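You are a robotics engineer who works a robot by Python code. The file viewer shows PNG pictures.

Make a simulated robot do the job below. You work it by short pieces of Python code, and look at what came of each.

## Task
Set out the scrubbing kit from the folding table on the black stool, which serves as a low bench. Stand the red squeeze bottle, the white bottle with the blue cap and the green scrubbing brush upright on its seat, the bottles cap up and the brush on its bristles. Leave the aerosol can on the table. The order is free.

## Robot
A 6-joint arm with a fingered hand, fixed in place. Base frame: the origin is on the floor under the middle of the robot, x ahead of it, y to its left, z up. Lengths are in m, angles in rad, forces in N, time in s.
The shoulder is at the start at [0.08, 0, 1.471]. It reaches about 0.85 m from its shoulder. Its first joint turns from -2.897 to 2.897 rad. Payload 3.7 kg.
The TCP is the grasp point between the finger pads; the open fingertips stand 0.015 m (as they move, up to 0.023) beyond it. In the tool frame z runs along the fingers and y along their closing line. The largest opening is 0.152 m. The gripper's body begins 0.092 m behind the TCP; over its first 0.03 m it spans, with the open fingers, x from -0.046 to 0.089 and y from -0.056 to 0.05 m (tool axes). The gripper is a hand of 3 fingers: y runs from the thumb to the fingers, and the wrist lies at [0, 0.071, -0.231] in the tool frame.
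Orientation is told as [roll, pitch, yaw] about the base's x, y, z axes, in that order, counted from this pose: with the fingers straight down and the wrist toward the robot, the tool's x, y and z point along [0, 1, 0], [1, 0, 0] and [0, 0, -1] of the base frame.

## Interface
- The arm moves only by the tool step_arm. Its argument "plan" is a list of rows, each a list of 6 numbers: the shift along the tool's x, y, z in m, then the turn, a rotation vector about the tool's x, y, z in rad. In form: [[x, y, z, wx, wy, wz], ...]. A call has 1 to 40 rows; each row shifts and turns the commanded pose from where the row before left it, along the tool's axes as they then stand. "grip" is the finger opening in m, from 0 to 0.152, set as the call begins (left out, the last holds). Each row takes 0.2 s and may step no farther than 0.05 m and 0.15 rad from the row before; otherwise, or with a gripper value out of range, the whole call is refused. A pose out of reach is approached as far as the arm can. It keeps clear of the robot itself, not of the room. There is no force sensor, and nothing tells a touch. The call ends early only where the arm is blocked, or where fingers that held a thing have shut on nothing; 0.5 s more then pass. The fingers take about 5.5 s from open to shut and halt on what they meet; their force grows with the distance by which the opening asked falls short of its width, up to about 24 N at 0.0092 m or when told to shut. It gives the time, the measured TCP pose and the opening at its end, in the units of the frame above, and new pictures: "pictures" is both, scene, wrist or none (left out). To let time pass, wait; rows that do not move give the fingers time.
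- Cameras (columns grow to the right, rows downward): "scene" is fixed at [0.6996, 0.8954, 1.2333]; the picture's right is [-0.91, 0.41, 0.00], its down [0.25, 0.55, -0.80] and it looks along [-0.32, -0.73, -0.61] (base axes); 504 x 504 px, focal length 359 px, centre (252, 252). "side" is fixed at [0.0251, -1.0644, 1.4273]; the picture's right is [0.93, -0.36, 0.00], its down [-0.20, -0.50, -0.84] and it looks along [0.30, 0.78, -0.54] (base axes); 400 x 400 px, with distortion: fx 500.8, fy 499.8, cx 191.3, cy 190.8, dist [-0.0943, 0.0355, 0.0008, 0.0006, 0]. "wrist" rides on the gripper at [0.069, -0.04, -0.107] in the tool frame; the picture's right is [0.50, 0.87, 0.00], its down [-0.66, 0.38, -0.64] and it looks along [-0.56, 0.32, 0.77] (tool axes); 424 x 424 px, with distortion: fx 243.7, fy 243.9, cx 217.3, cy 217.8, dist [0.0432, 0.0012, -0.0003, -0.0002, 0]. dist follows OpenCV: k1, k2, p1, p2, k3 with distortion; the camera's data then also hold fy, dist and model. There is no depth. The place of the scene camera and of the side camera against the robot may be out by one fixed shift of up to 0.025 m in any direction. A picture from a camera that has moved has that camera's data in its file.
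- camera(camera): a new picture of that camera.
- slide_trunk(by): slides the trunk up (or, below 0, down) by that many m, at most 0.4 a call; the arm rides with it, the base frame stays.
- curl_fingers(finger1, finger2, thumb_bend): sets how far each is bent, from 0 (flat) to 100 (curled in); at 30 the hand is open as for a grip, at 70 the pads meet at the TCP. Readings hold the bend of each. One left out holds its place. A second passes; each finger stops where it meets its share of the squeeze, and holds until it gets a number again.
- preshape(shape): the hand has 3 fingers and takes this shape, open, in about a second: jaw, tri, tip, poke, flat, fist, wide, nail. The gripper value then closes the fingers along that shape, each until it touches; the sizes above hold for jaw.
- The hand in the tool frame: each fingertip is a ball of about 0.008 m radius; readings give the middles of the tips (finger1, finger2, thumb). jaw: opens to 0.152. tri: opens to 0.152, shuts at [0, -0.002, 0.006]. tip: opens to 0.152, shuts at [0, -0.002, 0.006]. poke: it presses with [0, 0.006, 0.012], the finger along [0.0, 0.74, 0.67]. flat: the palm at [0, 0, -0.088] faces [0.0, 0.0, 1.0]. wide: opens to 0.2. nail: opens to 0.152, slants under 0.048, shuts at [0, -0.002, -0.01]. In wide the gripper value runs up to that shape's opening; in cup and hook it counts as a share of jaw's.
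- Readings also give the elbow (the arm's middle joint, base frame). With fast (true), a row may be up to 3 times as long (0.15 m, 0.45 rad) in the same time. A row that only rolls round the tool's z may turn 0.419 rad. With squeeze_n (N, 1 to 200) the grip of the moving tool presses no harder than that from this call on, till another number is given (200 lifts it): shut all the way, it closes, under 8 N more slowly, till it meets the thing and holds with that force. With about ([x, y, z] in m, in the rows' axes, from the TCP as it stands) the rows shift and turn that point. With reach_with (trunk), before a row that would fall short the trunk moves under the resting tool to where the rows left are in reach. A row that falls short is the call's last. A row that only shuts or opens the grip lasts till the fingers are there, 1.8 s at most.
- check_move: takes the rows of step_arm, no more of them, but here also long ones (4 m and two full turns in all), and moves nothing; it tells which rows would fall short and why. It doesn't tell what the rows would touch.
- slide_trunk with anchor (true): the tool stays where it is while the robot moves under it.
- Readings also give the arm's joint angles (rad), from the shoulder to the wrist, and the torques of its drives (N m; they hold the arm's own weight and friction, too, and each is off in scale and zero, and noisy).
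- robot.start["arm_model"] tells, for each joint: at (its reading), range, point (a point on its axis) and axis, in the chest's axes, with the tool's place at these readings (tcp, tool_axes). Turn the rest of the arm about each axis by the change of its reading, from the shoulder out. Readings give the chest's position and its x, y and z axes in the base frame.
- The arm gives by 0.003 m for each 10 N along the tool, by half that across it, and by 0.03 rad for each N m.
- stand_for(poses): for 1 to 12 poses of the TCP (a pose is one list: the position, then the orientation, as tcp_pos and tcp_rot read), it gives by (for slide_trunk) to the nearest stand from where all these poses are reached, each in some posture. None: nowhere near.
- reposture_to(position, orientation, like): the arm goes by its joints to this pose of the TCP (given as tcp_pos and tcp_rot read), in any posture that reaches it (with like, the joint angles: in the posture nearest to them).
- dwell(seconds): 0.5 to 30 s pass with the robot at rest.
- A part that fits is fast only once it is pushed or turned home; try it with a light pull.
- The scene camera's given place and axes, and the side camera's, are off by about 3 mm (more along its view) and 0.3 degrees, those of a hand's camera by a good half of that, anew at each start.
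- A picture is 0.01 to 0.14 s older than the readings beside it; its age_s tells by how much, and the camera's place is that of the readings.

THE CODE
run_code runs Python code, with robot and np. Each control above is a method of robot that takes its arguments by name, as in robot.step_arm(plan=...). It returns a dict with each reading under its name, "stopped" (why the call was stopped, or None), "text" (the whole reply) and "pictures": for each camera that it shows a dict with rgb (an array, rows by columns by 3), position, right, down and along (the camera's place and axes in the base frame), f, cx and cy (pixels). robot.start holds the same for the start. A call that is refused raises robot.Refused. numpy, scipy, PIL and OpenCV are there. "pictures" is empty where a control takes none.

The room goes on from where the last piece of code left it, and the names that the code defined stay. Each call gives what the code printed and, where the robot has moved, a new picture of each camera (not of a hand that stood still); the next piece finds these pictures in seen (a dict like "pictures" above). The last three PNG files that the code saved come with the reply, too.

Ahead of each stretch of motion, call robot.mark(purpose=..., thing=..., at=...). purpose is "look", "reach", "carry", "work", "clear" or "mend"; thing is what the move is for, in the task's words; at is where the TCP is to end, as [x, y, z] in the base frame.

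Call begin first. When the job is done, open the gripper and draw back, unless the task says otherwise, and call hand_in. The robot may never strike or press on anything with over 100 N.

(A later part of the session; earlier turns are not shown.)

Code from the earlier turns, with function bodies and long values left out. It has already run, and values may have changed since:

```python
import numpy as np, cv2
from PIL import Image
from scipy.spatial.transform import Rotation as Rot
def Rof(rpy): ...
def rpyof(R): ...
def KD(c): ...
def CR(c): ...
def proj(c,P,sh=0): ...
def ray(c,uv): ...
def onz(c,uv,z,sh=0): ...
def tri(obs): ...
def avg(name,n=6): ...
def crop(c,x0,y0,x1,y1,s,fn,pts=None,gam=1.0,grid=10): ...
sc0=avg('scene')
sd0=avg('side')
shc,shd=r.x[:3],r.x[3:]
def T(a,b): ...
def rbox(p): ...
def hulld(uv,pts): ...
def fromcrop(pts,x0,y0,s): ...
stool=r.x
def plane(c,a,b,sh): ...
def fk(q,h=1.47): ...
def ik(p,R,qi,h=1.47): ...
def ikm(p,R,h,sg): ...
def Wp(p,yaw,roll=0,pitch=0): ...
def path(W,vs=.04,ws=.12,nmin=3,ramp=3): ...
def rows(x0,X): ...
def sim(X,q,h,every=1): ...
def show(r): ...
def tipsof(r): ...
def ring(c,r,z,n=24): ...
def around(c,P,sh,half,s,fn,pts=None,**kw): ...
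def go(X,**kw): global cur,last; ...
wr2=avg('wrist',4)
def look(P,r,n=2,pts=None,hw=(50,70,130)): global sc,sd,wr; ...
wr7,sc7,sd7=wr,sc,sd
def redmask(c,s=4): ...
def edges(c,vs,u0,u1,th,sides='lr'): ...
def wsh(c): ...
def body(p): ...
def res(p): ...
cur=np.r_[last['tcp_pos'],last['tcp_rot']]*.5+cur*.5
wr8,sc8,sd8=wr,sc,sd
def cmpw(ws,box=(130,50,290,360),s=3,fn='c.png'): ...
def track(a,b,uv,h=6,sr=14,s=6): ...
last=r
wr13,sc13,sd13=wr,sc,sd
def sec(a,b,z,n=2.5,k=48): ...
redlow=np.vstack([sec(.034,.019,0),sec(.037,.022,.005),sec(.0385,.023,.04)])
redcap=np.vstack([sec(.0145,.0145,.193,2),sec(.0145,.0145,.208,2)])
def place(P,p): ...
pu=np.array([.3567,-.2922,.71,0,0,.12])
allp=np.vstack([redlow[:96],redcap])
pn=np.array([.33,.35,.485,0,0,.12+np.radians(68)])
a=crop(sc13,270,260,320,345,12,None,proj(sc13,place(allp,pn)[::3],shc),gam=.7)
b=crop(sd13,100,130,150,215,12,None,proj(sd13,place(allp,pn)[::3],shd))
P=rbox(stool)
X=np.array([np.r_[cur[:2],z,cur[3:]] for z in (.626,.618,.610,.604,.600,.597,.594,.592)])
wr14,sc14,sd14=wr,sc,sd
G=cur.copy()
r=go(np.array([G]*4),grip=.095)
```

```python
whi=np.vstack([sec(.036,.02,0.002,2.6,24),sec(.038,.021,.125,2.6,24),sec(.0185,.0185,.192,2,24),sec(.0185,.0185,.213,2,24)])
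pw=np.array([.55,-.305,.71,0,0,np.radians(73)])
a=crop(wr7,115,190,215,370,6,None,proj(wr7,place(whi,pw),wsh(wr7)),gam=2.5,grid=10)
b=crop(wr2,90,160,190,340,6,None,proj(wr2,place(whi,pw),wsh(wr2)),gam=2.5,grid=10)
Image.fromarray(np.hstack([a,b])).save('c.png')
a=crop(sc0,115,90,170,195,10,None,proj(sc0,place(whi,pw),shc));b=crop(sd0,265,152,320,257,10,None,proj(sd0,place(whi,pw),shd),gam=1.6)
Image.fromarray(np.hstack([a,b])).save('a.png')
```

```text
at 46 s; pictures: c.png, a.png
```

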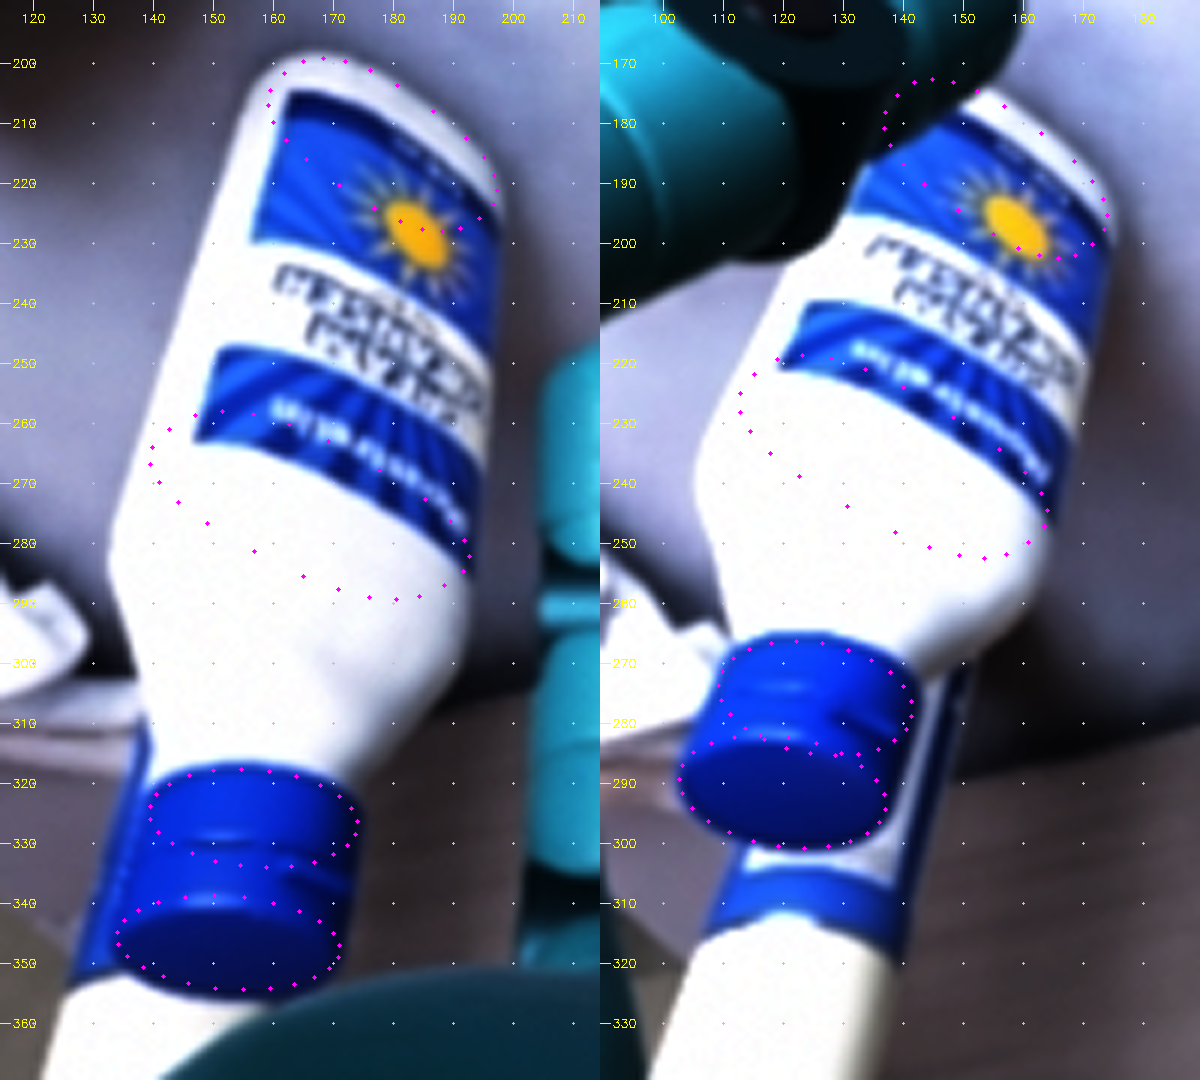

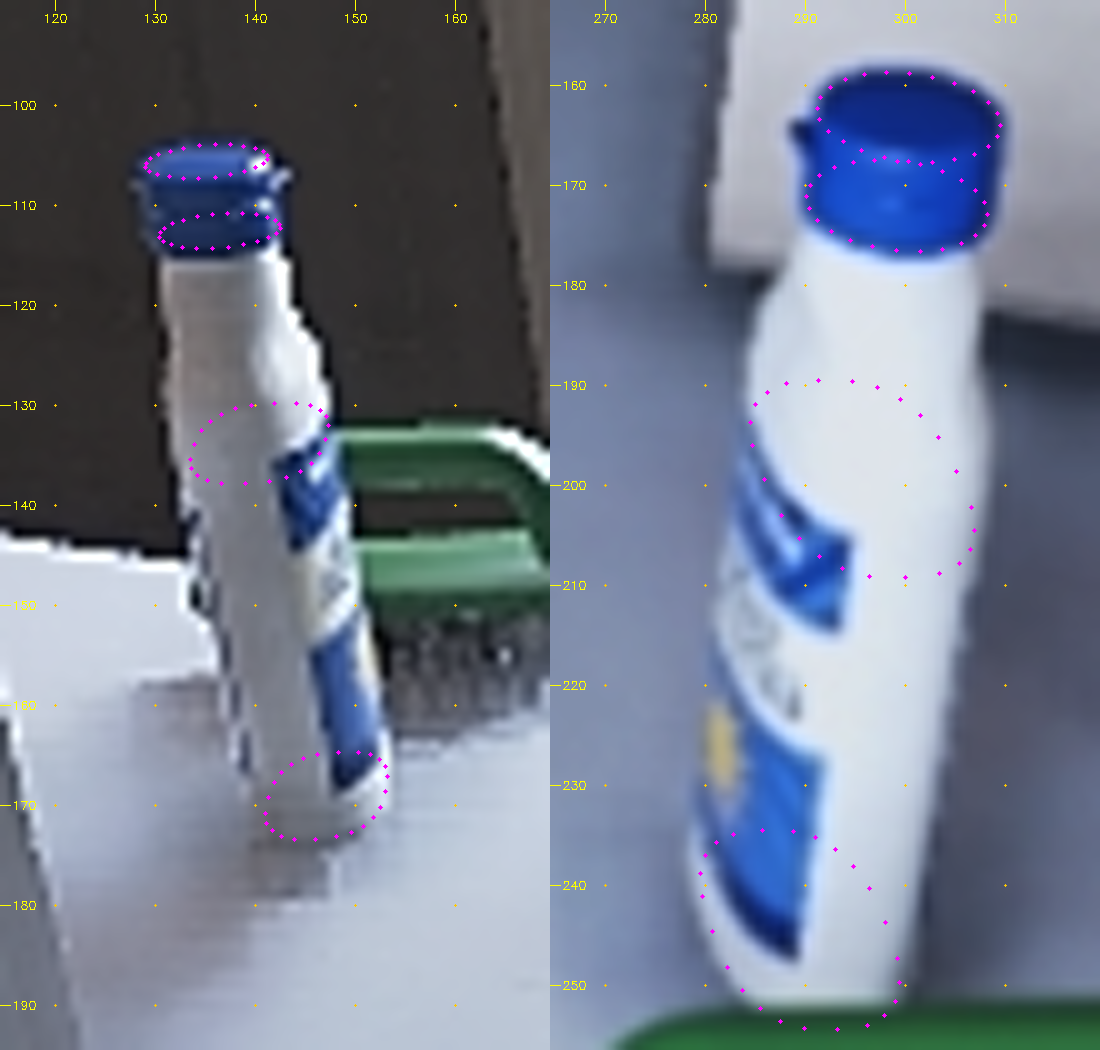

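```python
A=tri([(sd0,(294.6,205.5),shd),(wr7,(146.5,263.3),wsh(wr7)),(wr2,(119,221.3),wsh(wr2))]);B=tri([(sc0,(142,136),shc),(wr7,(193,286),wsh(wr7)),(wr2,(165,247.5),wsh(wr2))]);print(A,B,np.degrees(np.arctan2(*(B[0]-A[0])[1::-1])))
A=tri([(sd0,(289.2,247.8),shd),(wr7,(162.5,204.5),wsh(wr7)),(wr8,(95,212.5),wsh(wr8))]);B=tri([(sc0,(147.8,168.6),shc),(wr7,(198,227),wsh(wr7)),(wr8,(142.5,245),wsh(wr8))]);print(A,B,np.degrees(np.arctan2(*(B[0]-A[0])[1::-1])))
H=last['chest position'][2]
X=path([cur,Wp((.322,.348,.68),165),Wp((.323,.347,.735),166),Wp((.36,.31,.78),168),Wp((.49,.08,.86),148),Wp((.535,-.13,.97),125),Wp((.55,-.24,.98),112),Wp((.5564,-.3067,.965),105)],vs=.048)
sim(X,np.array(last['joint angles']),H);print(robot.check_move(plan=rows(cur,X))['text'])
```

```text
(array([ 0.5265, -0.3377,  0.845 ]), [array([-0. ,  0.1]), array([ 0.7, -0.4]), array([-0.7,  0.5])]) (array([ 0.5504, -0.2669,  0.839 ]), [array([0.3, 0.3]), array([0.1, 0.1]), array([-0.6,  0.6])]) 71.41023259544741
(array([ 0.5257, -0.3399,  0.7347]), [array([-0.2,  0.3]), array([-0.2, -0.2]), array([0.1, 0.8])]) (array([ 0.5501, -0.2695,  0.7269]), [array([0.6, 0.3]), array([-1. ,  1.1]), array([ 0.2, -0.2])]) 70.83099659703382
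0 [0.319 0.349 0.607] [  0.   0. 165.] [-1.14  0.36  0.    1.03 -0.71 -1.32 -1.59] 0.0 elbow [0.14 0.14 0.92]
1 [0.32  0.348 0.64 ] [  0.   0. 165.] [-1.13  0.33  0.    1.21 -0.69 -1.43 -1.69] 0.0 elbow [0.14 0.13 0.91]
2 [0.323 0.347 0.686] [  0.   0. 165.] [-1.13  0.32  0.    1.4  -0.68 -1.56 -1.81] 0.0 elbow [0.14 0.13 0.91]
3 [0.33  0.34  0.732] [  0.   0. 166.] [-1.1   0.32  0.    1.57 -0.68 -1.67 -1.95] 0.0 elbow [0.14 0.13 0.91]
4 [0.351 0.315 0.765] [  0.   0. 166.] [-1.02  0.31  0.    1.71 -0.67 -1.73 -2.09] 0.0 elbow [0.15 0.12 0.91]
5 [0.374 0.28  0.785] [  0.   0. 164.] [-0.92  0.3   0.    1.82 -0.66 -1.77 -2.2 ] 0.0 elbow [0.16 0.11 0.91]
6 [0.397 0.242 0.801] [  0.   0. 162.] [-0.81  0.29  0.    1.9  -0.64 -1.8  -2.28] 0.0 elbow [0.17 0.09 0.91]
7 [0.419 0.203 0.817] [  0.   0. 159.] [-0.7   0.29  0.    1.96 -0.62 -1.82 -2.36] 0.0 elbow [0.18 0.08 0.91]
8 [0.439 0.164 0.832] [  0.   0. 155.] [-0.58  0.31  0.    2.01 -0.6  -1.84 -2.43] 0.0 elbow [0.19 0.08 0.91]
9 [0.458 0.124 0.848] [  0.   0. 151.] [-0.46  0.34  0.    2.03 -0.58 -1.87 -2.5 ] 0.0 elbow [0.21 0.07 0.92]
10 [0.476 0.084 0.865] [  0.   0. 148.] [-0.35  0.38  0.    2.04 -0.57 -1.89 -2.56] 0.0 elbow [0.23 0.05 0.92]
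11 [0.491 0.043 0.883] [  0.   0. 143.] [-0.24  0.43  0.    2.04 -0.55 -1.92 -2.61] 0.0 elbow [0.25 0.04 0.93]
12 [0.503 0.002 0.902] [  0.   0. 139.] [-0.13  0.49  0.    2.03 -0.54 -1.95 -2.65] 0.0 elbow [0.27 0.02 0.94]
13 [ 0.514 -0.04   0.921] [  0.   0. 135.] [-0.03  0.55  0.    1.99 -0.53 -1.97 -2.68] 0.0 elbow [0.29 0.01 0.95]
14 [ 0.524 -0.082  0.939] [  0.   0. 130.] [ 0.07  0.62  0.    1.94 -0.53 -1.98 -2.7 ] 0.0 elbow [ 0.31 -0.02  0.97]
15 [ 0.532 -0.126  0.955] [  0.   0. 125.] [ 0.16  0.69  0.    1.87 -0.52 -1.98 -2.71] 0.0 elbow [ 0.32 -0.04  0.99]
16 [ 0.539 -0.171  0.967] [  0.   0. 120.] [ 0.25  0.76  0.    1.78 -0.52 -1.95 -2.69] 0.0 elbow [ 0.33 -0.07  1.  ]
17 [ 0.546 -0.217  0.973] [  0.   0. 115.] [ 0.34  0.82  0.    1.66 -0.51 -1.91 -2.65] 0.0 elbow [ 0.34 -0.09  1.02]
18 [ 0.552 -0.262  0.972] [  0.   0. 110.] [ 0.41  0.88  0.    1.52 -0.51 -1.84 -2.6 ] 0.0 elbow [ 0.34 -0.11  1.03]
19 [ 0.555 -0.295  0.967] [  0.   0. 106.] [ 0.46  0.92  0.    1.4  -0.5  -1.77 -2.56] 0.0 elbow [ 0.34 -0.13  1.05]
20 [ 0.556 -0.307  0.965] [  0.   0. 105.] [ 0.48  0.93  0.    1.35 -0.5  -1.74 -2.54] 0.0 elbow [ 0.34 -0.14  1.05]
every row is in reach
fingertips at the last pose, as now bent (base frame): [[0.501, -0.292, 0.96], [0.595, -0.267, 0.961], [0.57, -0.36, 0.961]]
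at 46 s; pictures: scene, wrist, side
```

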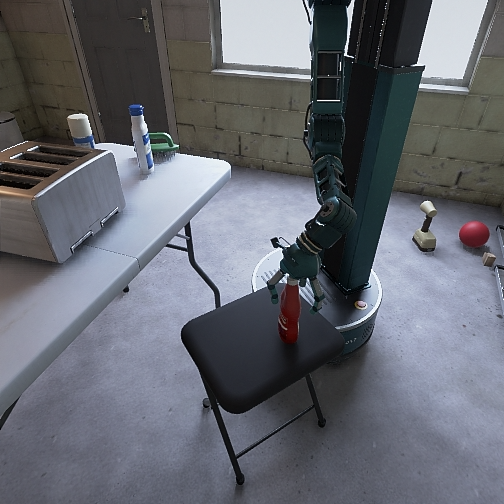

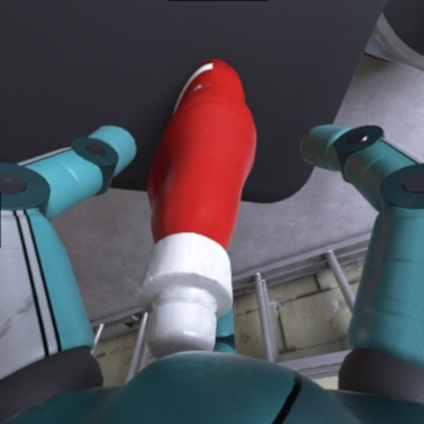

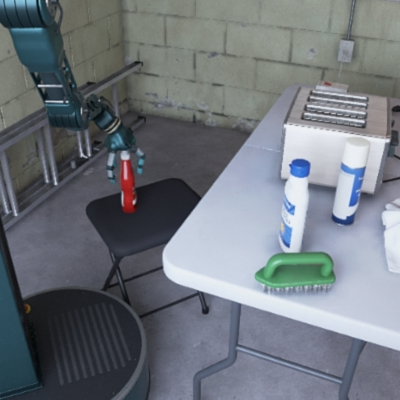

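```python
X=path([cur,Wp((.322,.348,.68),165),Wp((.323,.347,.735),166),Wp((.36,.31,.78),168),Wp((.495,.08,.845),149),Wp((.54,-.13,.96),126),Wp((.552,-.24,.975),109),Wp((.5562,-.3071,.96),101)],vs=.048)
sim(X,np.array(last['joint angles']),H,2)
robot.mark(purpose='reach',thing='white bottle with the blue cap',at=[.5562,-.3071,.96])
r=go(X)
pw[5]=np.radians(71)
whi=np.vstack([sec(.037,.021,0.002,2.6,24),sec(.039,.022,.14,2.6,24),sec(.019,.019,.192,2,24),sec(.019,.019,.214,2,24)])
look((.55,-.305,.9),r,n=2,pts=place(whi,pw)[24:],hw=(50,70,130));r16=r;wr16,sc16,sd16=wr,sc,sd
around(wr,(.55,-.305,.88),0,110,5,'c.png',np.r_[tipsof(r),place(whi,pw)]-wsh(wr),gam=2,grid=20);
```

```text
0 [0.319 0.349 0.607] [  0.   0. 165.] [-1.14  0.36  0.    1.03 -0.71 -1.32 -1.59] 0.0 elbow [0.14 0.14 0.92]
2 [0.323 0.347 0.686] [  0.   0. 165.] [-1.13  0.32  0.    1.4  -0.68 -1.56 -1.81] 0.0 elbow [0.14 0.13 0.91]
4 [0.351 0.315 0.764] [  0.   0. 166.] [-1.02  0.31  0.    1.71 -0.67 -1.73 -2.09] 0.0 elbow [0.15 0.12 0.91]
6 [0.399 0.241 0.797] [  0.   0. 162.] [-0.81  0.28  0.    1.89 -0.63 -1.78 -2.28] 0.0 elbow [0.17 0.09 0.91]
8 [0.443 0.163 0.824] [  0.   0. 156.] [-0.57  0.3   0.    1.98 -0.59 -1.81 -2.43] 0.0 elbow [0.19 0.07 0.91]
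10 [0.481 0.082 0.854] [  0.   0. 148.] [-0.34  0.36  0.    2.01 -0.55 -1.85 -2.55] 0.0 elbow [0.23 0.05 0.92]
12 [0.509 0.    0.89 ] [  0.   0. 140.] [-0.12  0.47  0.    2.   -0.52 -1.9  -2.64] 0.0 elbow [0.27 0.02 0.94]
14 [ 0.528 -0.083  0.929] [  0.   0. 130.] [ 0.07  0.61  0.    1.92 -0.51 -1.94 -2.69] 0.0 elbow [ 0.3  -0.02  0.97]
16 [ 0.543 -0.171  0.959] [  0.   0. 119.] [ 0.25  0.75  0.    1.75 -0.52 -1.93 -2.66] 0.0 elbow [ 0.33 -0.06  1.  ]
18 [ 0.553 -0.262  0.967] [  0.   0. 107.] [ 0.41  0.88  0.    1.49 -0.54 -1.83 -2.55] 0.0 elbow [ 0.34 -0.11  1.03]
20 [ 0.556 -0.307  0.96 ] [  0.   0. 101.] [ 0.47  0.94  0.    1.32 -0.54 -1.75 -2.48] 0.0 elbow [ 0.34 -0.14  1.05]
t: 50.5
tcp_pos: [0.5556, -0.3074, 0.9616]
tcp_rot: [-0.005, 0.001, 1.761]
grip_width: 0.096
shape: jaw
bend: [45.0, 45.0, 45.0]
fingertips: [[0.0493, 0.0282, 0.0061], [-0.0482, 0.0279, 0.0063], [-0.0003, -0.0558, 0.0059]]
joint angles: [0.475, 0.935, 0.0, 1.332, -0.539, -1.754, -2.477]
joint torques: [-0.72, 15.9, -0.1, 4.91, -0.56, 0.5, -0.05]
elbow: [0.3424, -0.1369, 1.0536]
joints allow a turn about the tool's z of: [0.698, -0.524]
trunk travel left (down, up): [-0.586, 0.254]
chest position: [-0.0002, 0.0003, 1.2267]
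chest axes: [[1.0, 0.0, -0.0002], [0.0, 1.0, -0.0001], [0.0002, 0.0001, 1.0]]
err [-0.0006 -0.0003  0.0016] [-0.     -0.0051 -0.0018]
at 50 s; pictures: scene, wrist, side, a.png, b.png, c.png
```

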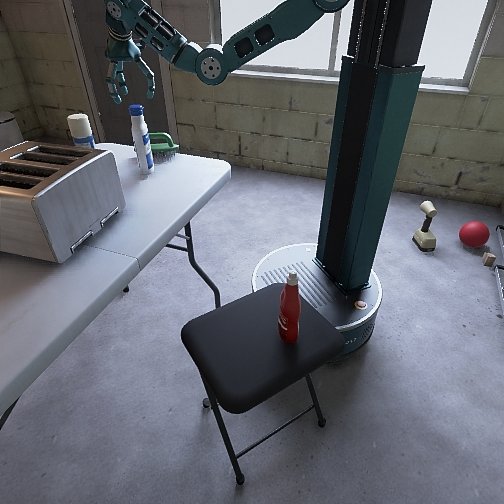

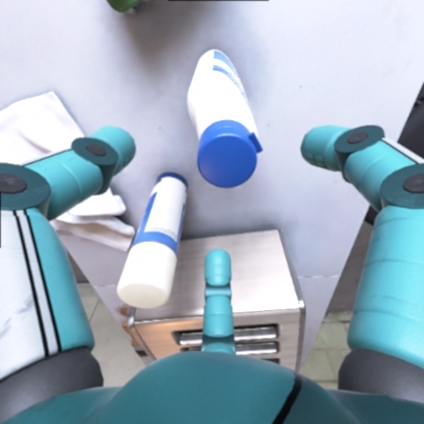

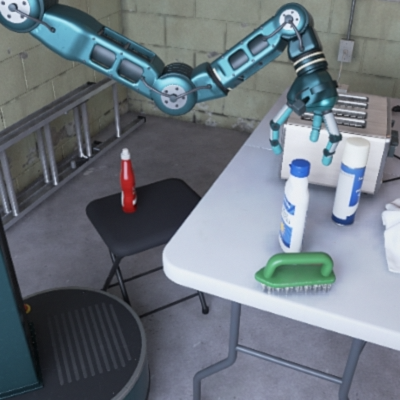

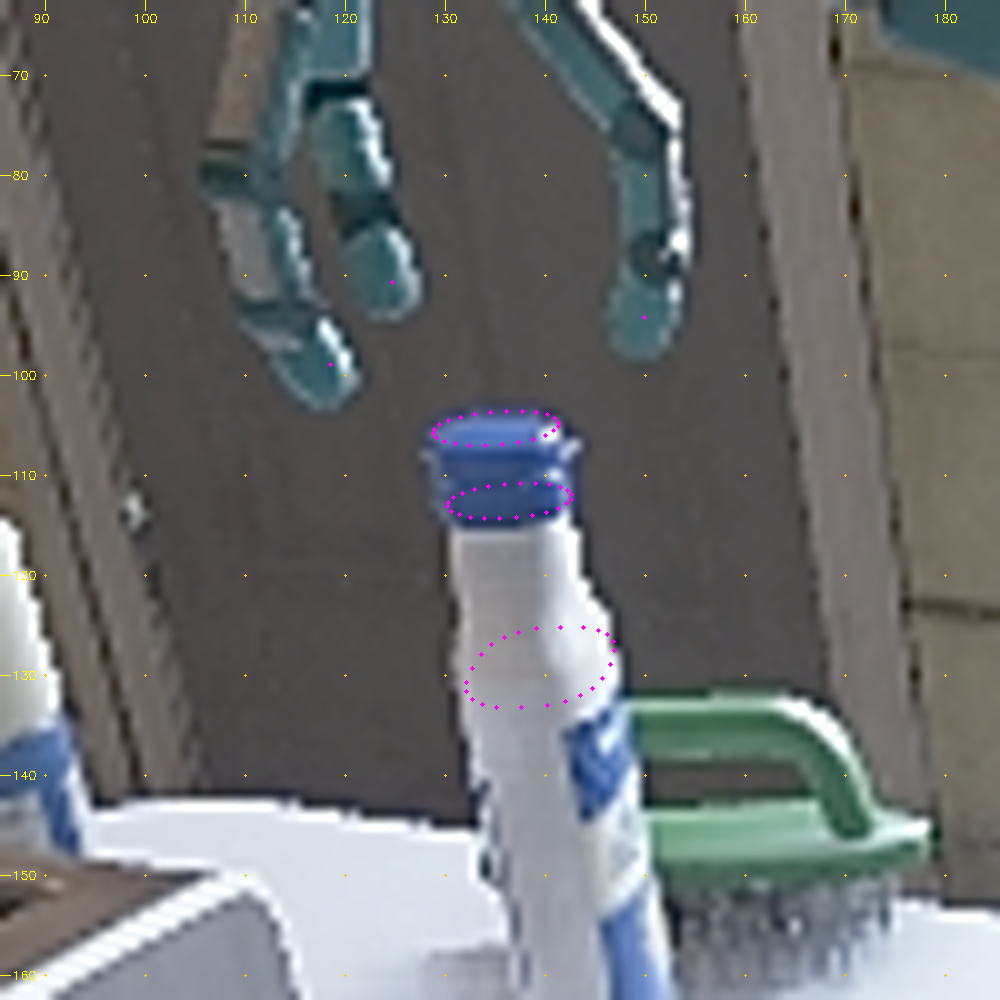

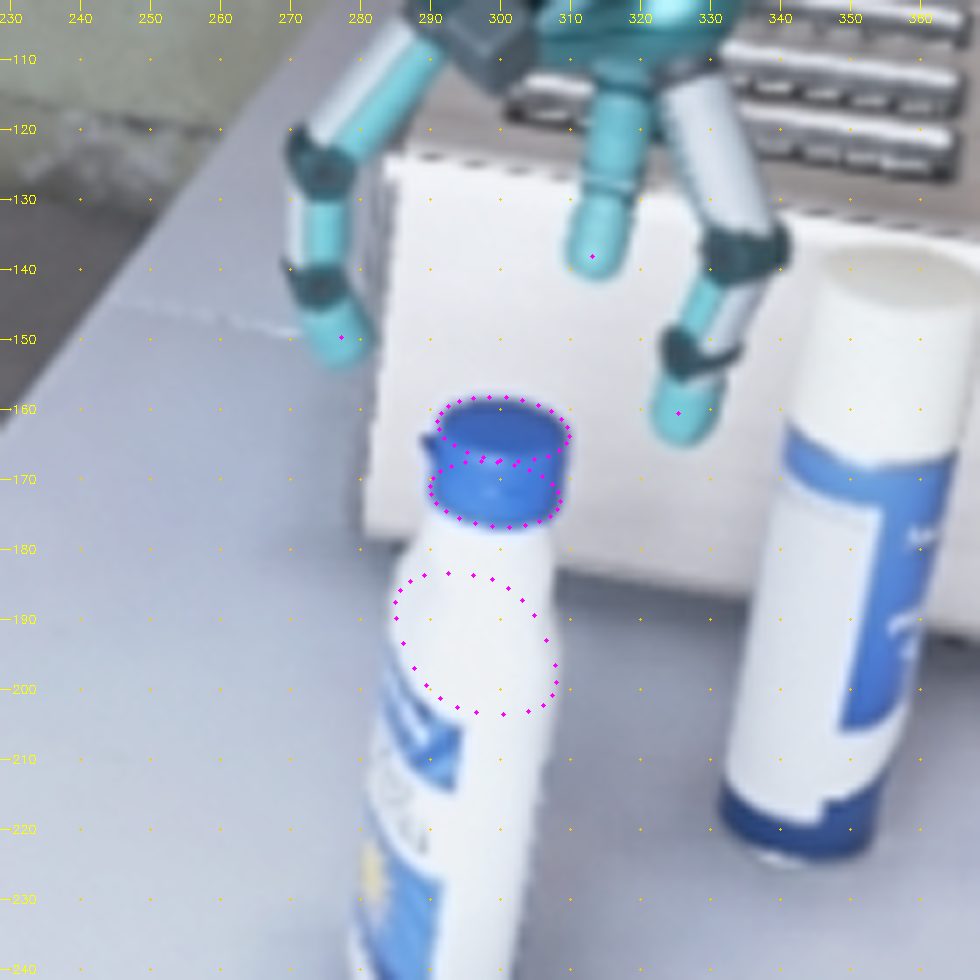

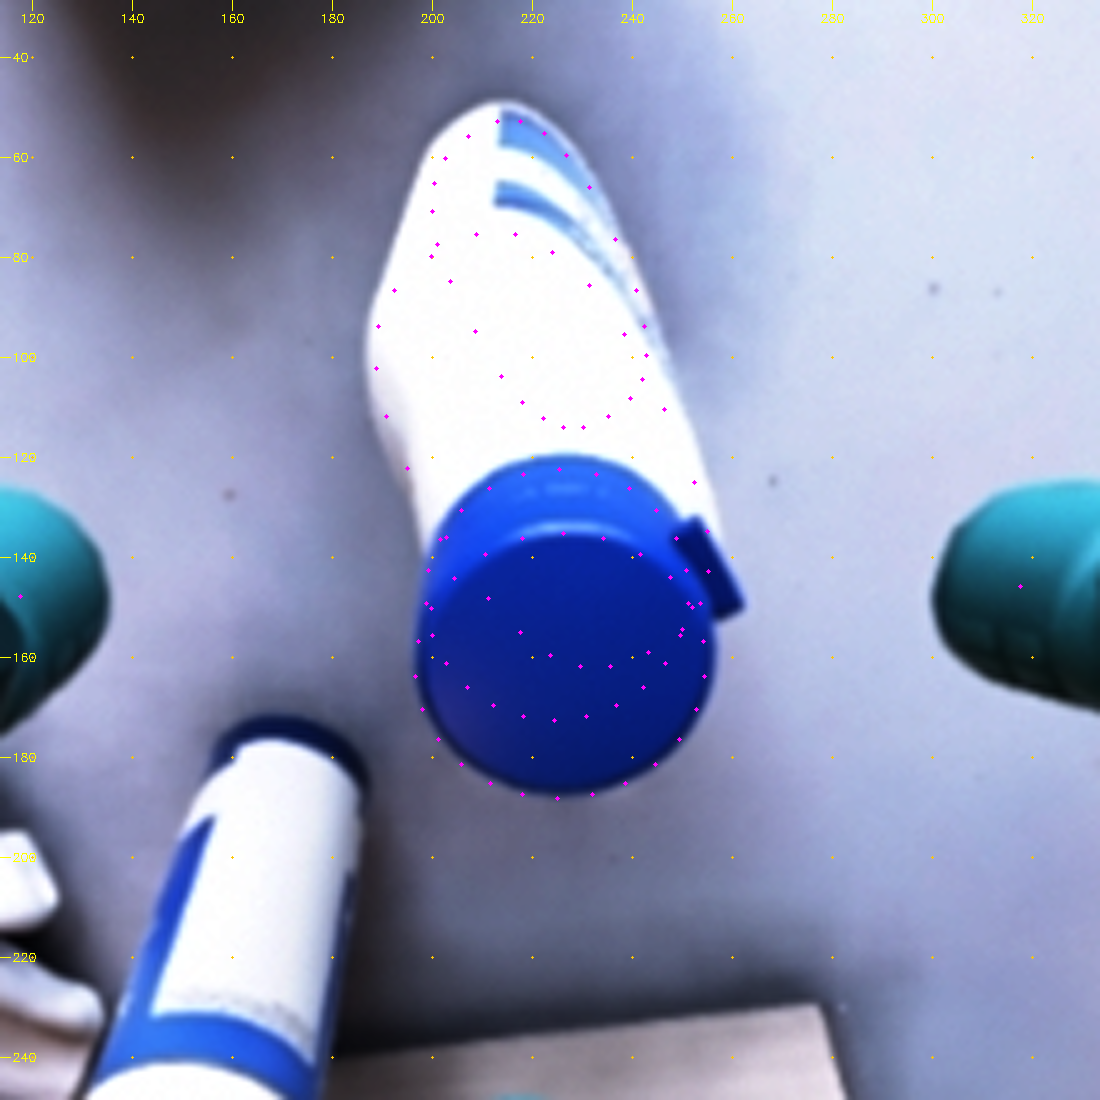

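```python
G=Wp((.556,-.3073,.848),101)
robot.mark(purpose='reach',thing='white bottle with the blue cap',at=list(G[:3]))
r=go(path([cur,G],vs=.03,ramp=2),grip=.082)
look((.55,-.305,.85),r,n=1,hw=(50,70,150));r17=r;wr17,sc17,sd17=wr,sc,sd
```

```text
t: 52.1
tcp_pos: [0.5568, -0.3063, 0.8474]
tcp_rot: [-0.003, 0.003, 1.762]
grip_width: 0.0809
shape: jaw
bend: [49.0, 49.0, 49.0]
fingertips: [[0.0415, 0.0252, 0.0058], [-0.0426, 0.0239, 0.0065], [-0.0001, -0.0485, 0.0064]]
joint angles: [0.475, 0.778, 0.0, 1.197, -0.531, -1.503, -2.33]
joint torques: [-0.26, 15.58, -0.09, 5.57, -0.57, 0.37, 0.02]
elbow: [0.3149, -0.1201, 1.0086]
joints allow a turn about the tool's z of: [1.047, -0.524]
trunk travel left (down, up): [-0.586, 0.254]
chest position: [-0.0003, 0.0001, 1.2267]
chest axes: [[1.0, 0.0, -0.0001], [0.0, 1.0, 0.0001], [0.0001, -0.0001, 1.0]]
err [ 0.0008  0.001  -0.0006] [-0.0024 -0.0035 -0.0008]
at 52 s; pictures: scene, wrist, side, a.png, b.png, c.png
```

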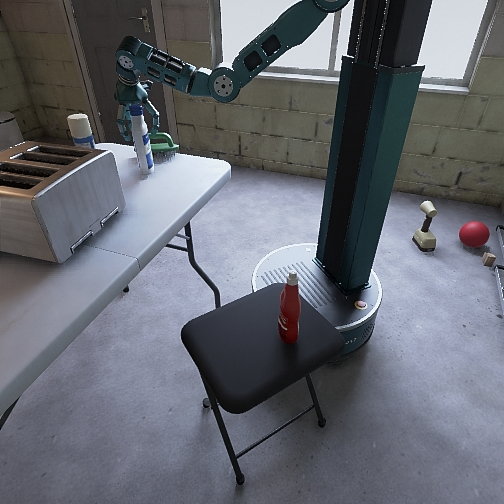

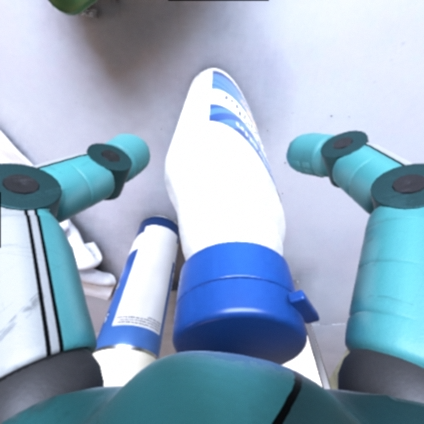

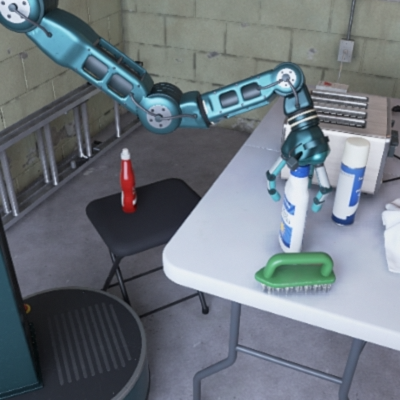

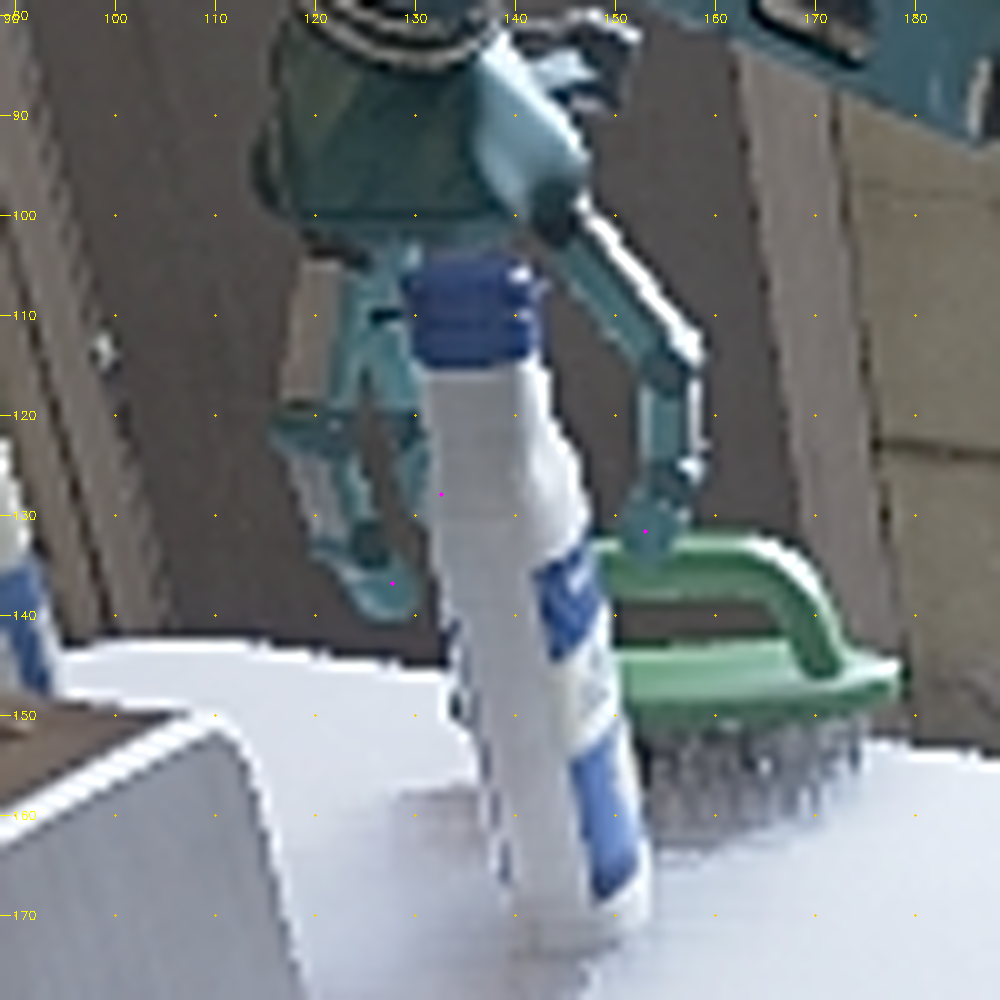

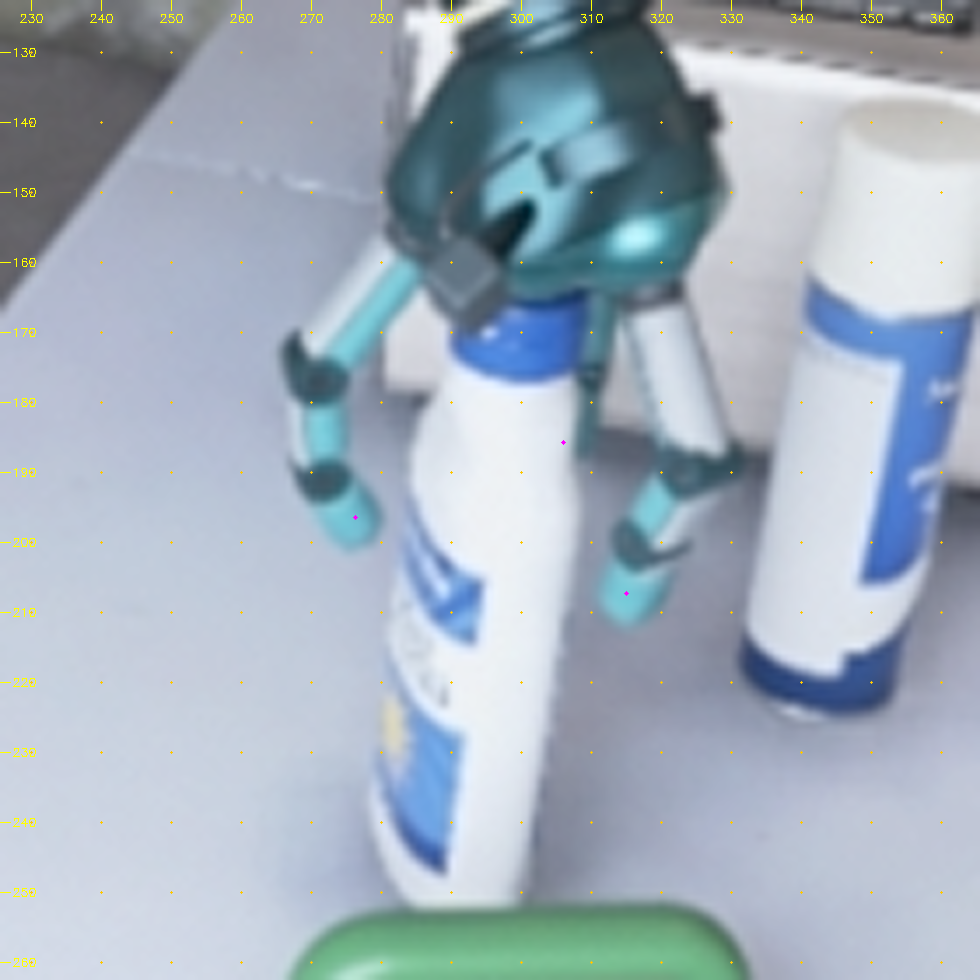

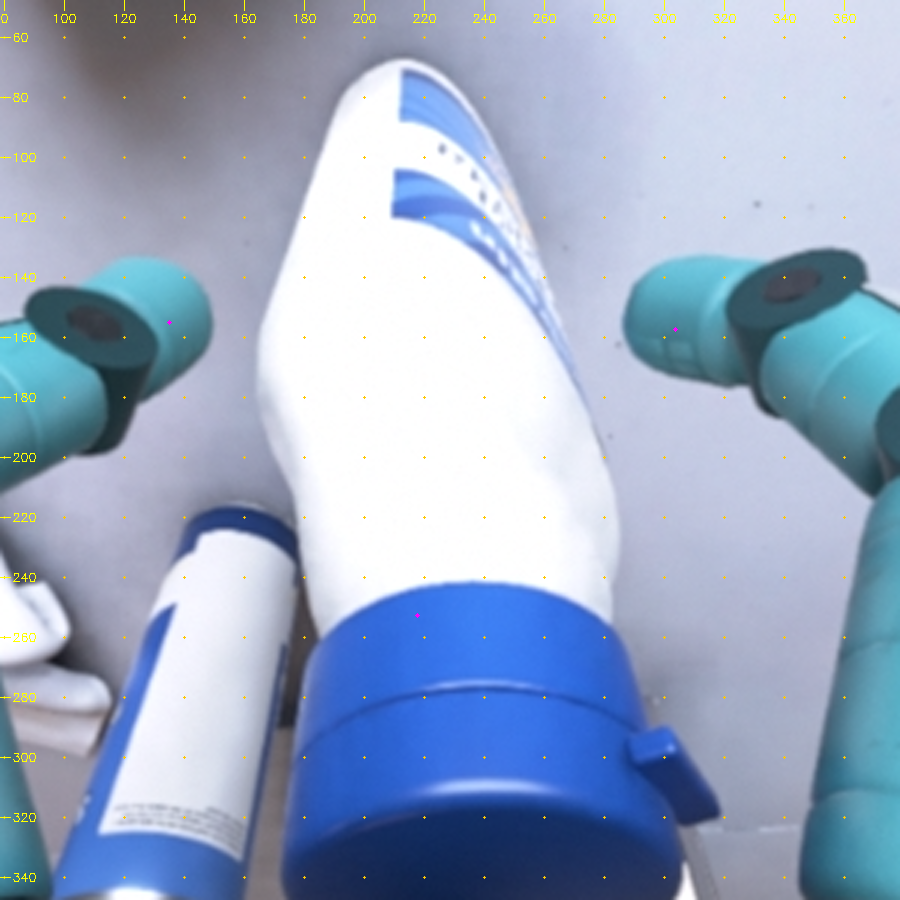

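```python
r=go(np.array([cur]*7),grip=.044,squeeze_n=12)
look((.55,-.305,.85),r,n=1,hw=(50,70,150));r18=r;wr18,sc18,sd18=wr,sc,sd
```

```text
t: 55.1
tcp_pos: [0.5571, -0.3065, 0.8475]
tcp_rot: [-0.003, 0.003, 1.762]
grip_width: 0.0536
shape: jaw
bend: [56.0, 57.0, 56.0]
fingertips: [[0.0315, 0.0183, 0.0059], [-0.0279, 0.0159, 0.005], [0.0001, -0.0331, 0.0048]]
joint angles: [0.475, 0.778, 0.0, 1.199, -0.531, -1.504, -2.33]
joint torques: [-0.17, 17.73, -0.1, 6.38, -0.67, 0.56, -0.01]
elbow: [0.3149, -0.1201, 1.0086]
joints allow a turn about the tool's z of: [1.047, -0.524]
trunk travel left (down, up): [-0.586, 0.254]
chest position: [0.0002, -0.0002, 1.2266]
chest axes: [[1.0, 0.0, -0.0005], [0.0, 1.0, 0.0003], [0.0005, -0.0003, 1.0]]
err [ 0.0011  0.0008 -0.0005] [-0.0024 -0.0035 -0.0008]
at 56 s; pictures: scene, wrist, side, a.png, b.png, c.png
```

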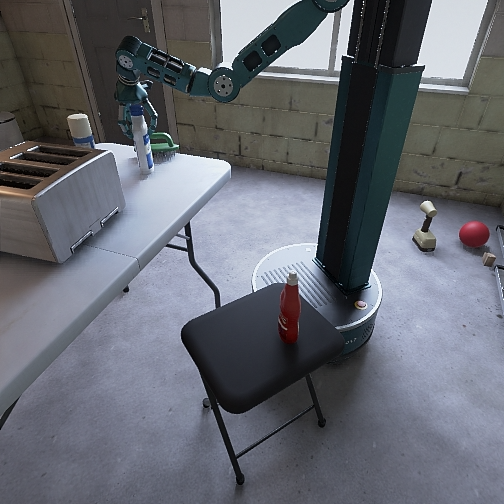

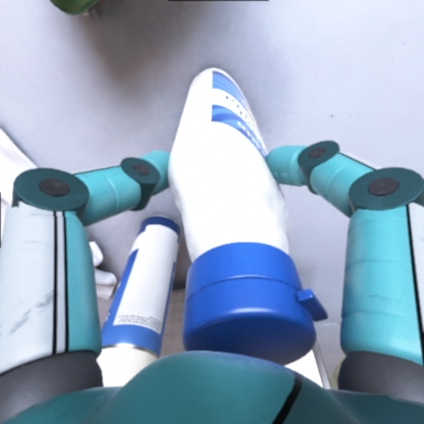

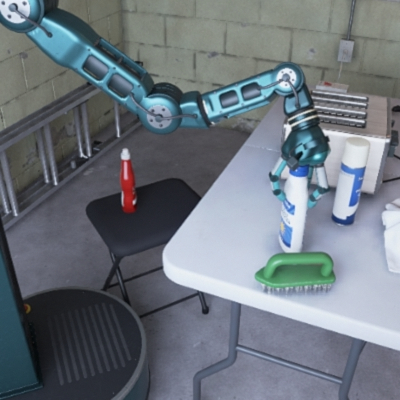

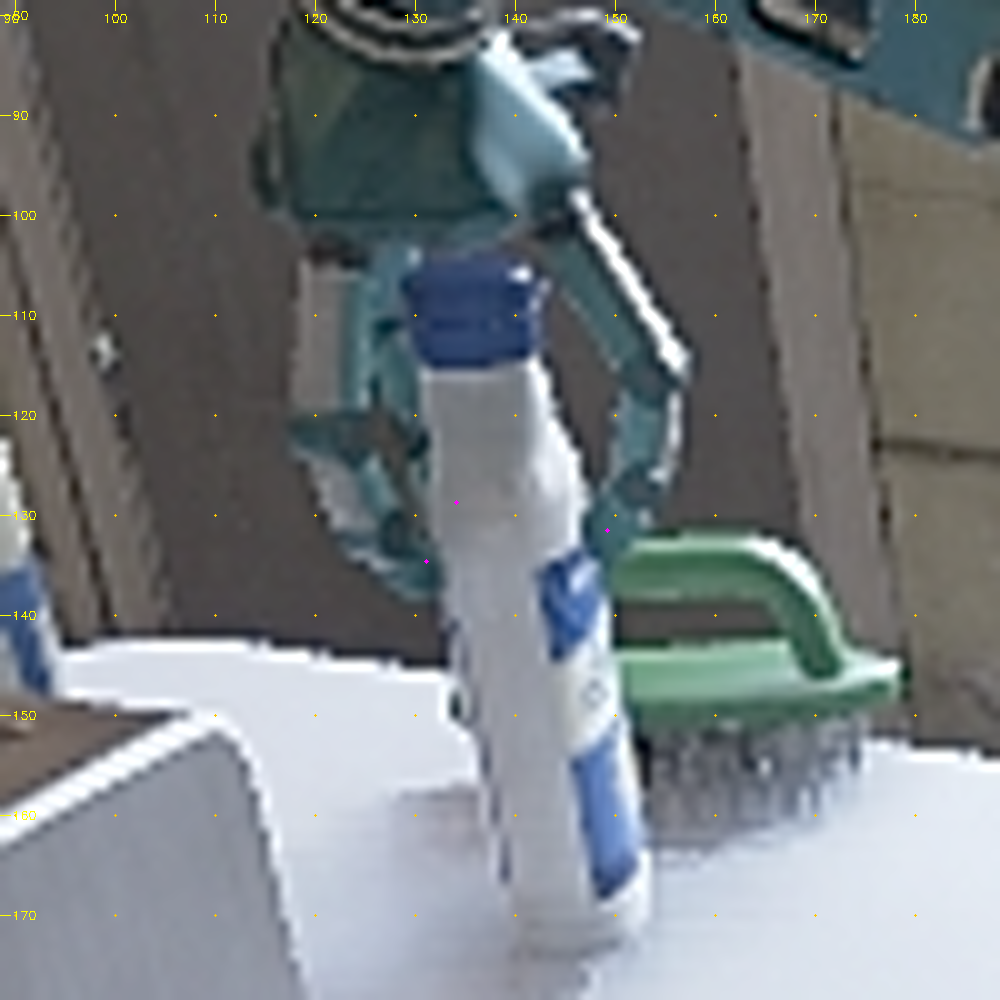

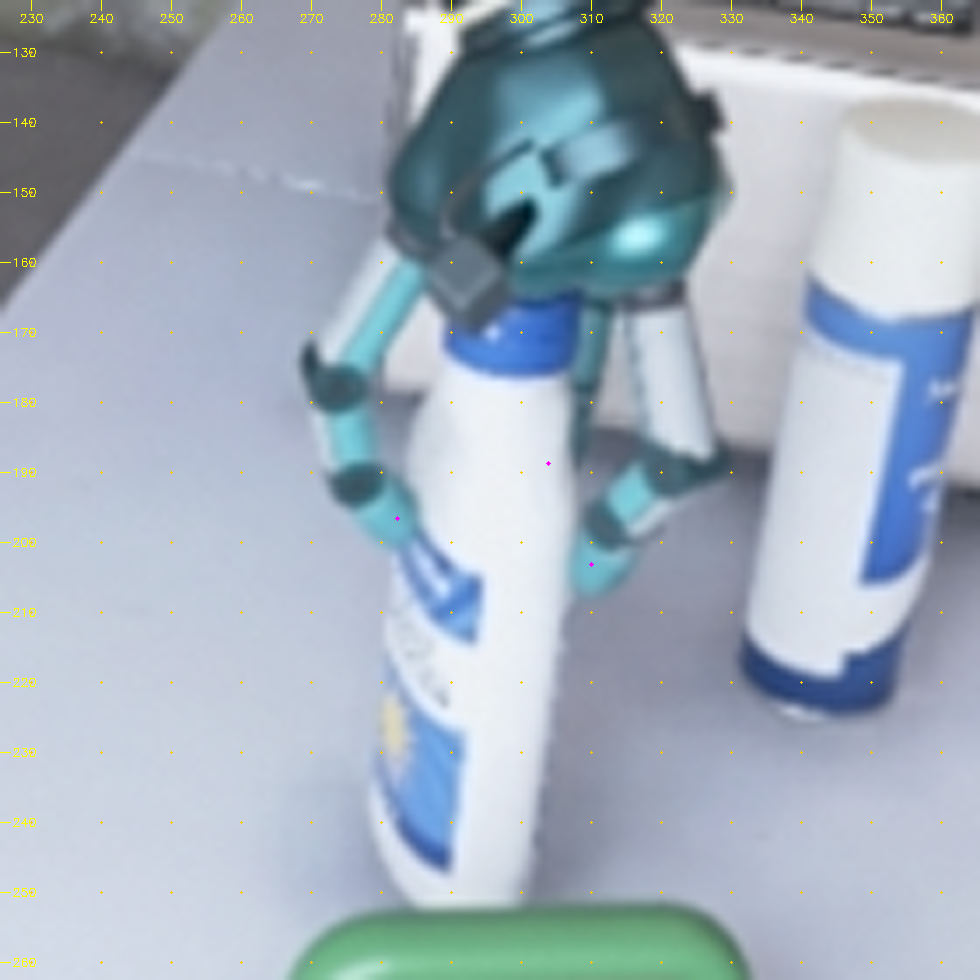

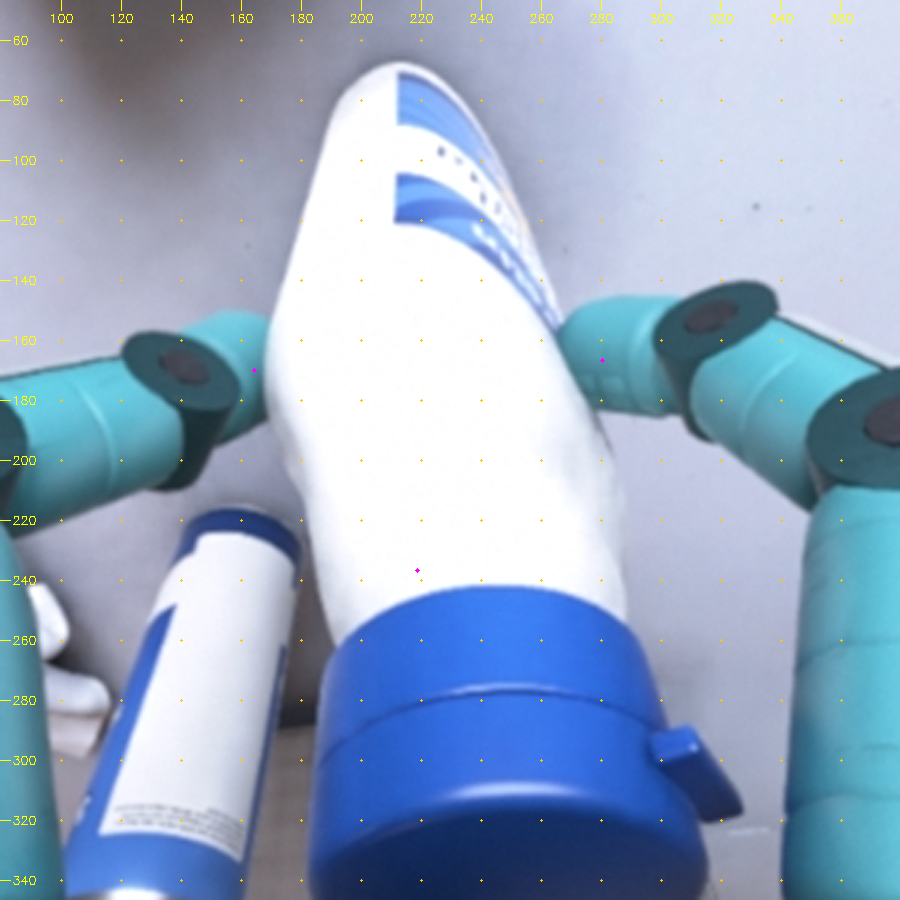

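```python
L=cur.copy();L[2]+=.02
Xl=path([cur,L],vs=.012,ramp=1,nmin=2)
Xc=path([L,Wp((.545,-.25,.888),106),Wp((.485,-.02,.89),134),Wp((.468,.2,.885),162),Wp((.468,.33,.80),176),Wp((.468,.36,.70),178)],vs=.048,ramp=4)
sim(Xc,np.array(last['joint angles']),H,2)
print(ik(np.array([.468,.36,.585]),Rof(Xc[-1][3:]),[-.8,.6,0,.8,-.5,-1.1,-2.2],H-.08))
assert 'every row is in reach' in robot.check_move(plan=rows(cur,np.r_[Xl,Xc]))['text']
robot.mark(purpose='carry',thing='white bottle with the blue cap',at=[.468,.36,.59])
r=go(Xl,pictures='wrist');w=r['pictures']['wrist']
d1=track(wr18,w,(305,302),16,30,2);d2=track(wr18,w,(216,82),10,20,2);print(d1,d2)
if np.abs(d1[0]).max()<12 and np.abs(d2[0]).max()<10 and r['grip_width']>.05:
    r=go(Xc)
    assert r['grip_width']>.049 and np.linalg.norm(np.array(r['tcp_pos'])-cur[:3])<.01
    r=robot.slide_trunk(by=-.08);last=r;print(r['text']);cur[2]-=.08;H=r['chest position'][2]
look(cur[:3]-[0,0,.05],r,n=1,hw=(70,70,150));r19=r;wr19,sc19,sd19=wr,sc,sd
cmpw([wr17,wr18,wr19],box=(160,50,340,360),s=3)
```

```text
0 [ 0.554 -0.299  0.871] [  0.   0. 102.] [ 0.46  0.79  0.    1.27 -0.53 -1.58 -2.38] 0.0 elbow [ 0.32 -0.12  1.01]
2 [ 0.54  -0.236  0.882] [  0.   0. 108.] [ 0.37  0.67  0.    1.55 -0.53 -1.71 -2.47] 0.0 elbow [ 0.3  -0.09  0.98]
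4 [ 0.519 -0.146  0.888] [  0.   0. 119.] [ 0.2   0.55  0.    1.83 -0.53 -1.84 -2.57] 0.0 elbow [ 0.28 -0.04  0.95]
6 [ 0.5   -0.054  0.889] [  0.   0. 130.] [-0.    0.46  0.    2.01 -0.55 -1.92 -2.61] 0.0 elbow [0.26 0.   0.94]
8 [0.484 0.039 0.887] [  0.   0. 142.] [-0.23  0.43  0.    2.07 -0.58 -1.95 -2.61] 0.0 elbow [0.25 0.04 0.93]
10 [0.474 0.132 0.879] [  0.   0. 153.] [-0.46  0.43  0.    2.01 -0.58 -1.92 -2.57] 0.0 elbow [0.24 0.08 0.93]
12 [0.47  0.223 0.855] [  0.   0. 164.] [-0.65  0.47  0.    1.84 -0.55 -1.8  -2.49] 0.0 elbow [0.23 0.11 0.94]
14 [0.468 0.301 0.804] [  0.   0. 173.] [-0.77  0.51  0.    1.55 -0.53 -1.57 -2.37] 0.0 elbow [0.22 0.14 0.94]
16 [0.468 0.348 0.733] [  0.   0. 177.] [-0.84  0.56  0.    1.18 -0.54 -1.3  -2.22] 0.0 elbow [0.22 0.16 0.95]
18 [0.468 0.36  0.7  ] [  0.   0. 178.] [-0.85  0.59  0.    0.99 -0.57 -1.16 -2.14] 0.0 elbow [0.22 0.17 0.96]
(array([-0.8518,  0.626 ,  0.    ,  0.7927, -0.6213, -1.0268, -2.0325]), np.float64(7.923259701987204e-10))
t: 57.0
tcp_pos: [0.5565, -0.3058, 0.8702]
tcp_rot: [-0.005, 0.003, 1.762]
grip_width: 0.0529
shape: jaw
bend: [55.0, 58.0, 57.0]
fingertips: [[0.032, 0.0181, 0.0061], [-0.0263, 0.0156, 0.0047], [0.0006, -0.0323, 0.0058]]
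joint angles: [0.473, 0.798, 0.0, 1.246, -0.531, -1.56, -2.363]
joint torques: [-0.35, 17.45, -0.12, 5.85, -0.7, 0.55, 0.01]
elbow: [0.3196, -0.125, 1.0125]
joints allow a turn about the tool's z of: [1.047, -0.524]
trunk travel left (down, up): [-0.586, 0.254]
chest position: [0.0001, -0.0002, 1.2267]
chest axes: [[1.0, 0.0, -0.0004], [0.0, 1.0, 0.0003], [0.0004, -0.0003, 1.0]]
err [0.0005 0.0015 0.0022] [-0.002  -0.0055 -0.0008]
(array([ 1. , -0.5]), 0.99) (array([-0.5,  0. ]), 0.99)
t: 61.7
tcp_pos: [0.4686, 0.3598, 0.6989]
tcp_rot: [0.0, 0.002, 3.111]
grip_width: 0.0539
shape: jaw
bend: [55.0, 58.0, 56.0]
fingertips: [[0.0321, 0.0173, 0.0052], [-0.0263, 0.0156, 0.0047], [0.0006, -0.0323, 0.0058]]
joint angles: [-0.852, 0.593, 0.0, 0.988, -0.574, -1.157, -2.136]
joint torques: [-0.17, 15.34, -0.07, 6.56, -0.72, 0.42, -0.04]
elbow: [0.2268, 0.1636, 0.9638]
joints allow a turn about the tool's z of: [0.698, -0.698]
trunk travel left (down, up): [-0.586, 0.254]
chest position: [-0.0, 0.0007, 1.2267]
chest axes: [[1.0, 0.0, -0.0004], [0.0, 1.0, -0.0004], [0.0004, 0.0004, 1.0]]
err [ 0.0006 -0.0002 -0.0011] [-0.0001 -0.002   0.0043]
t: 63.2
tcp_pos: [0.469, 0.3604, 0.6211]
tcp_rot: [0.0, 0.002, 3.111]
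grip_width: 0.0538
shape: jaw
bend: [55.0, 58.0, 56.0]
fingertips: [[0.0321, 0.0173, 0.0052], [-0.0263, 0.0156, 0.0047], [0.0006, -0.0323, 0.0058]]
joint angles: [-0.852, 0.592, 0.0, 0.995, -0.572, -1.162, -2.142]
joint torques: [-0.1, 16.29, -0.14, 6.19, -0.75, 0.5, 0.02]
elbow: [0.225, 0.1629, 0.8815]
trunk travel left (down, up): [-0.506, 0.334]
chest position: [0.0009, 0.0013, 1.1454]
chest axes: [[1.0, 0.0, -0.0002], [0.0, 1.0, -0.0003], [0.0002, 0.0003, 1.0]]
at 63 s; pictures: scene, wrist, side, a.png, b.png, c.png
```

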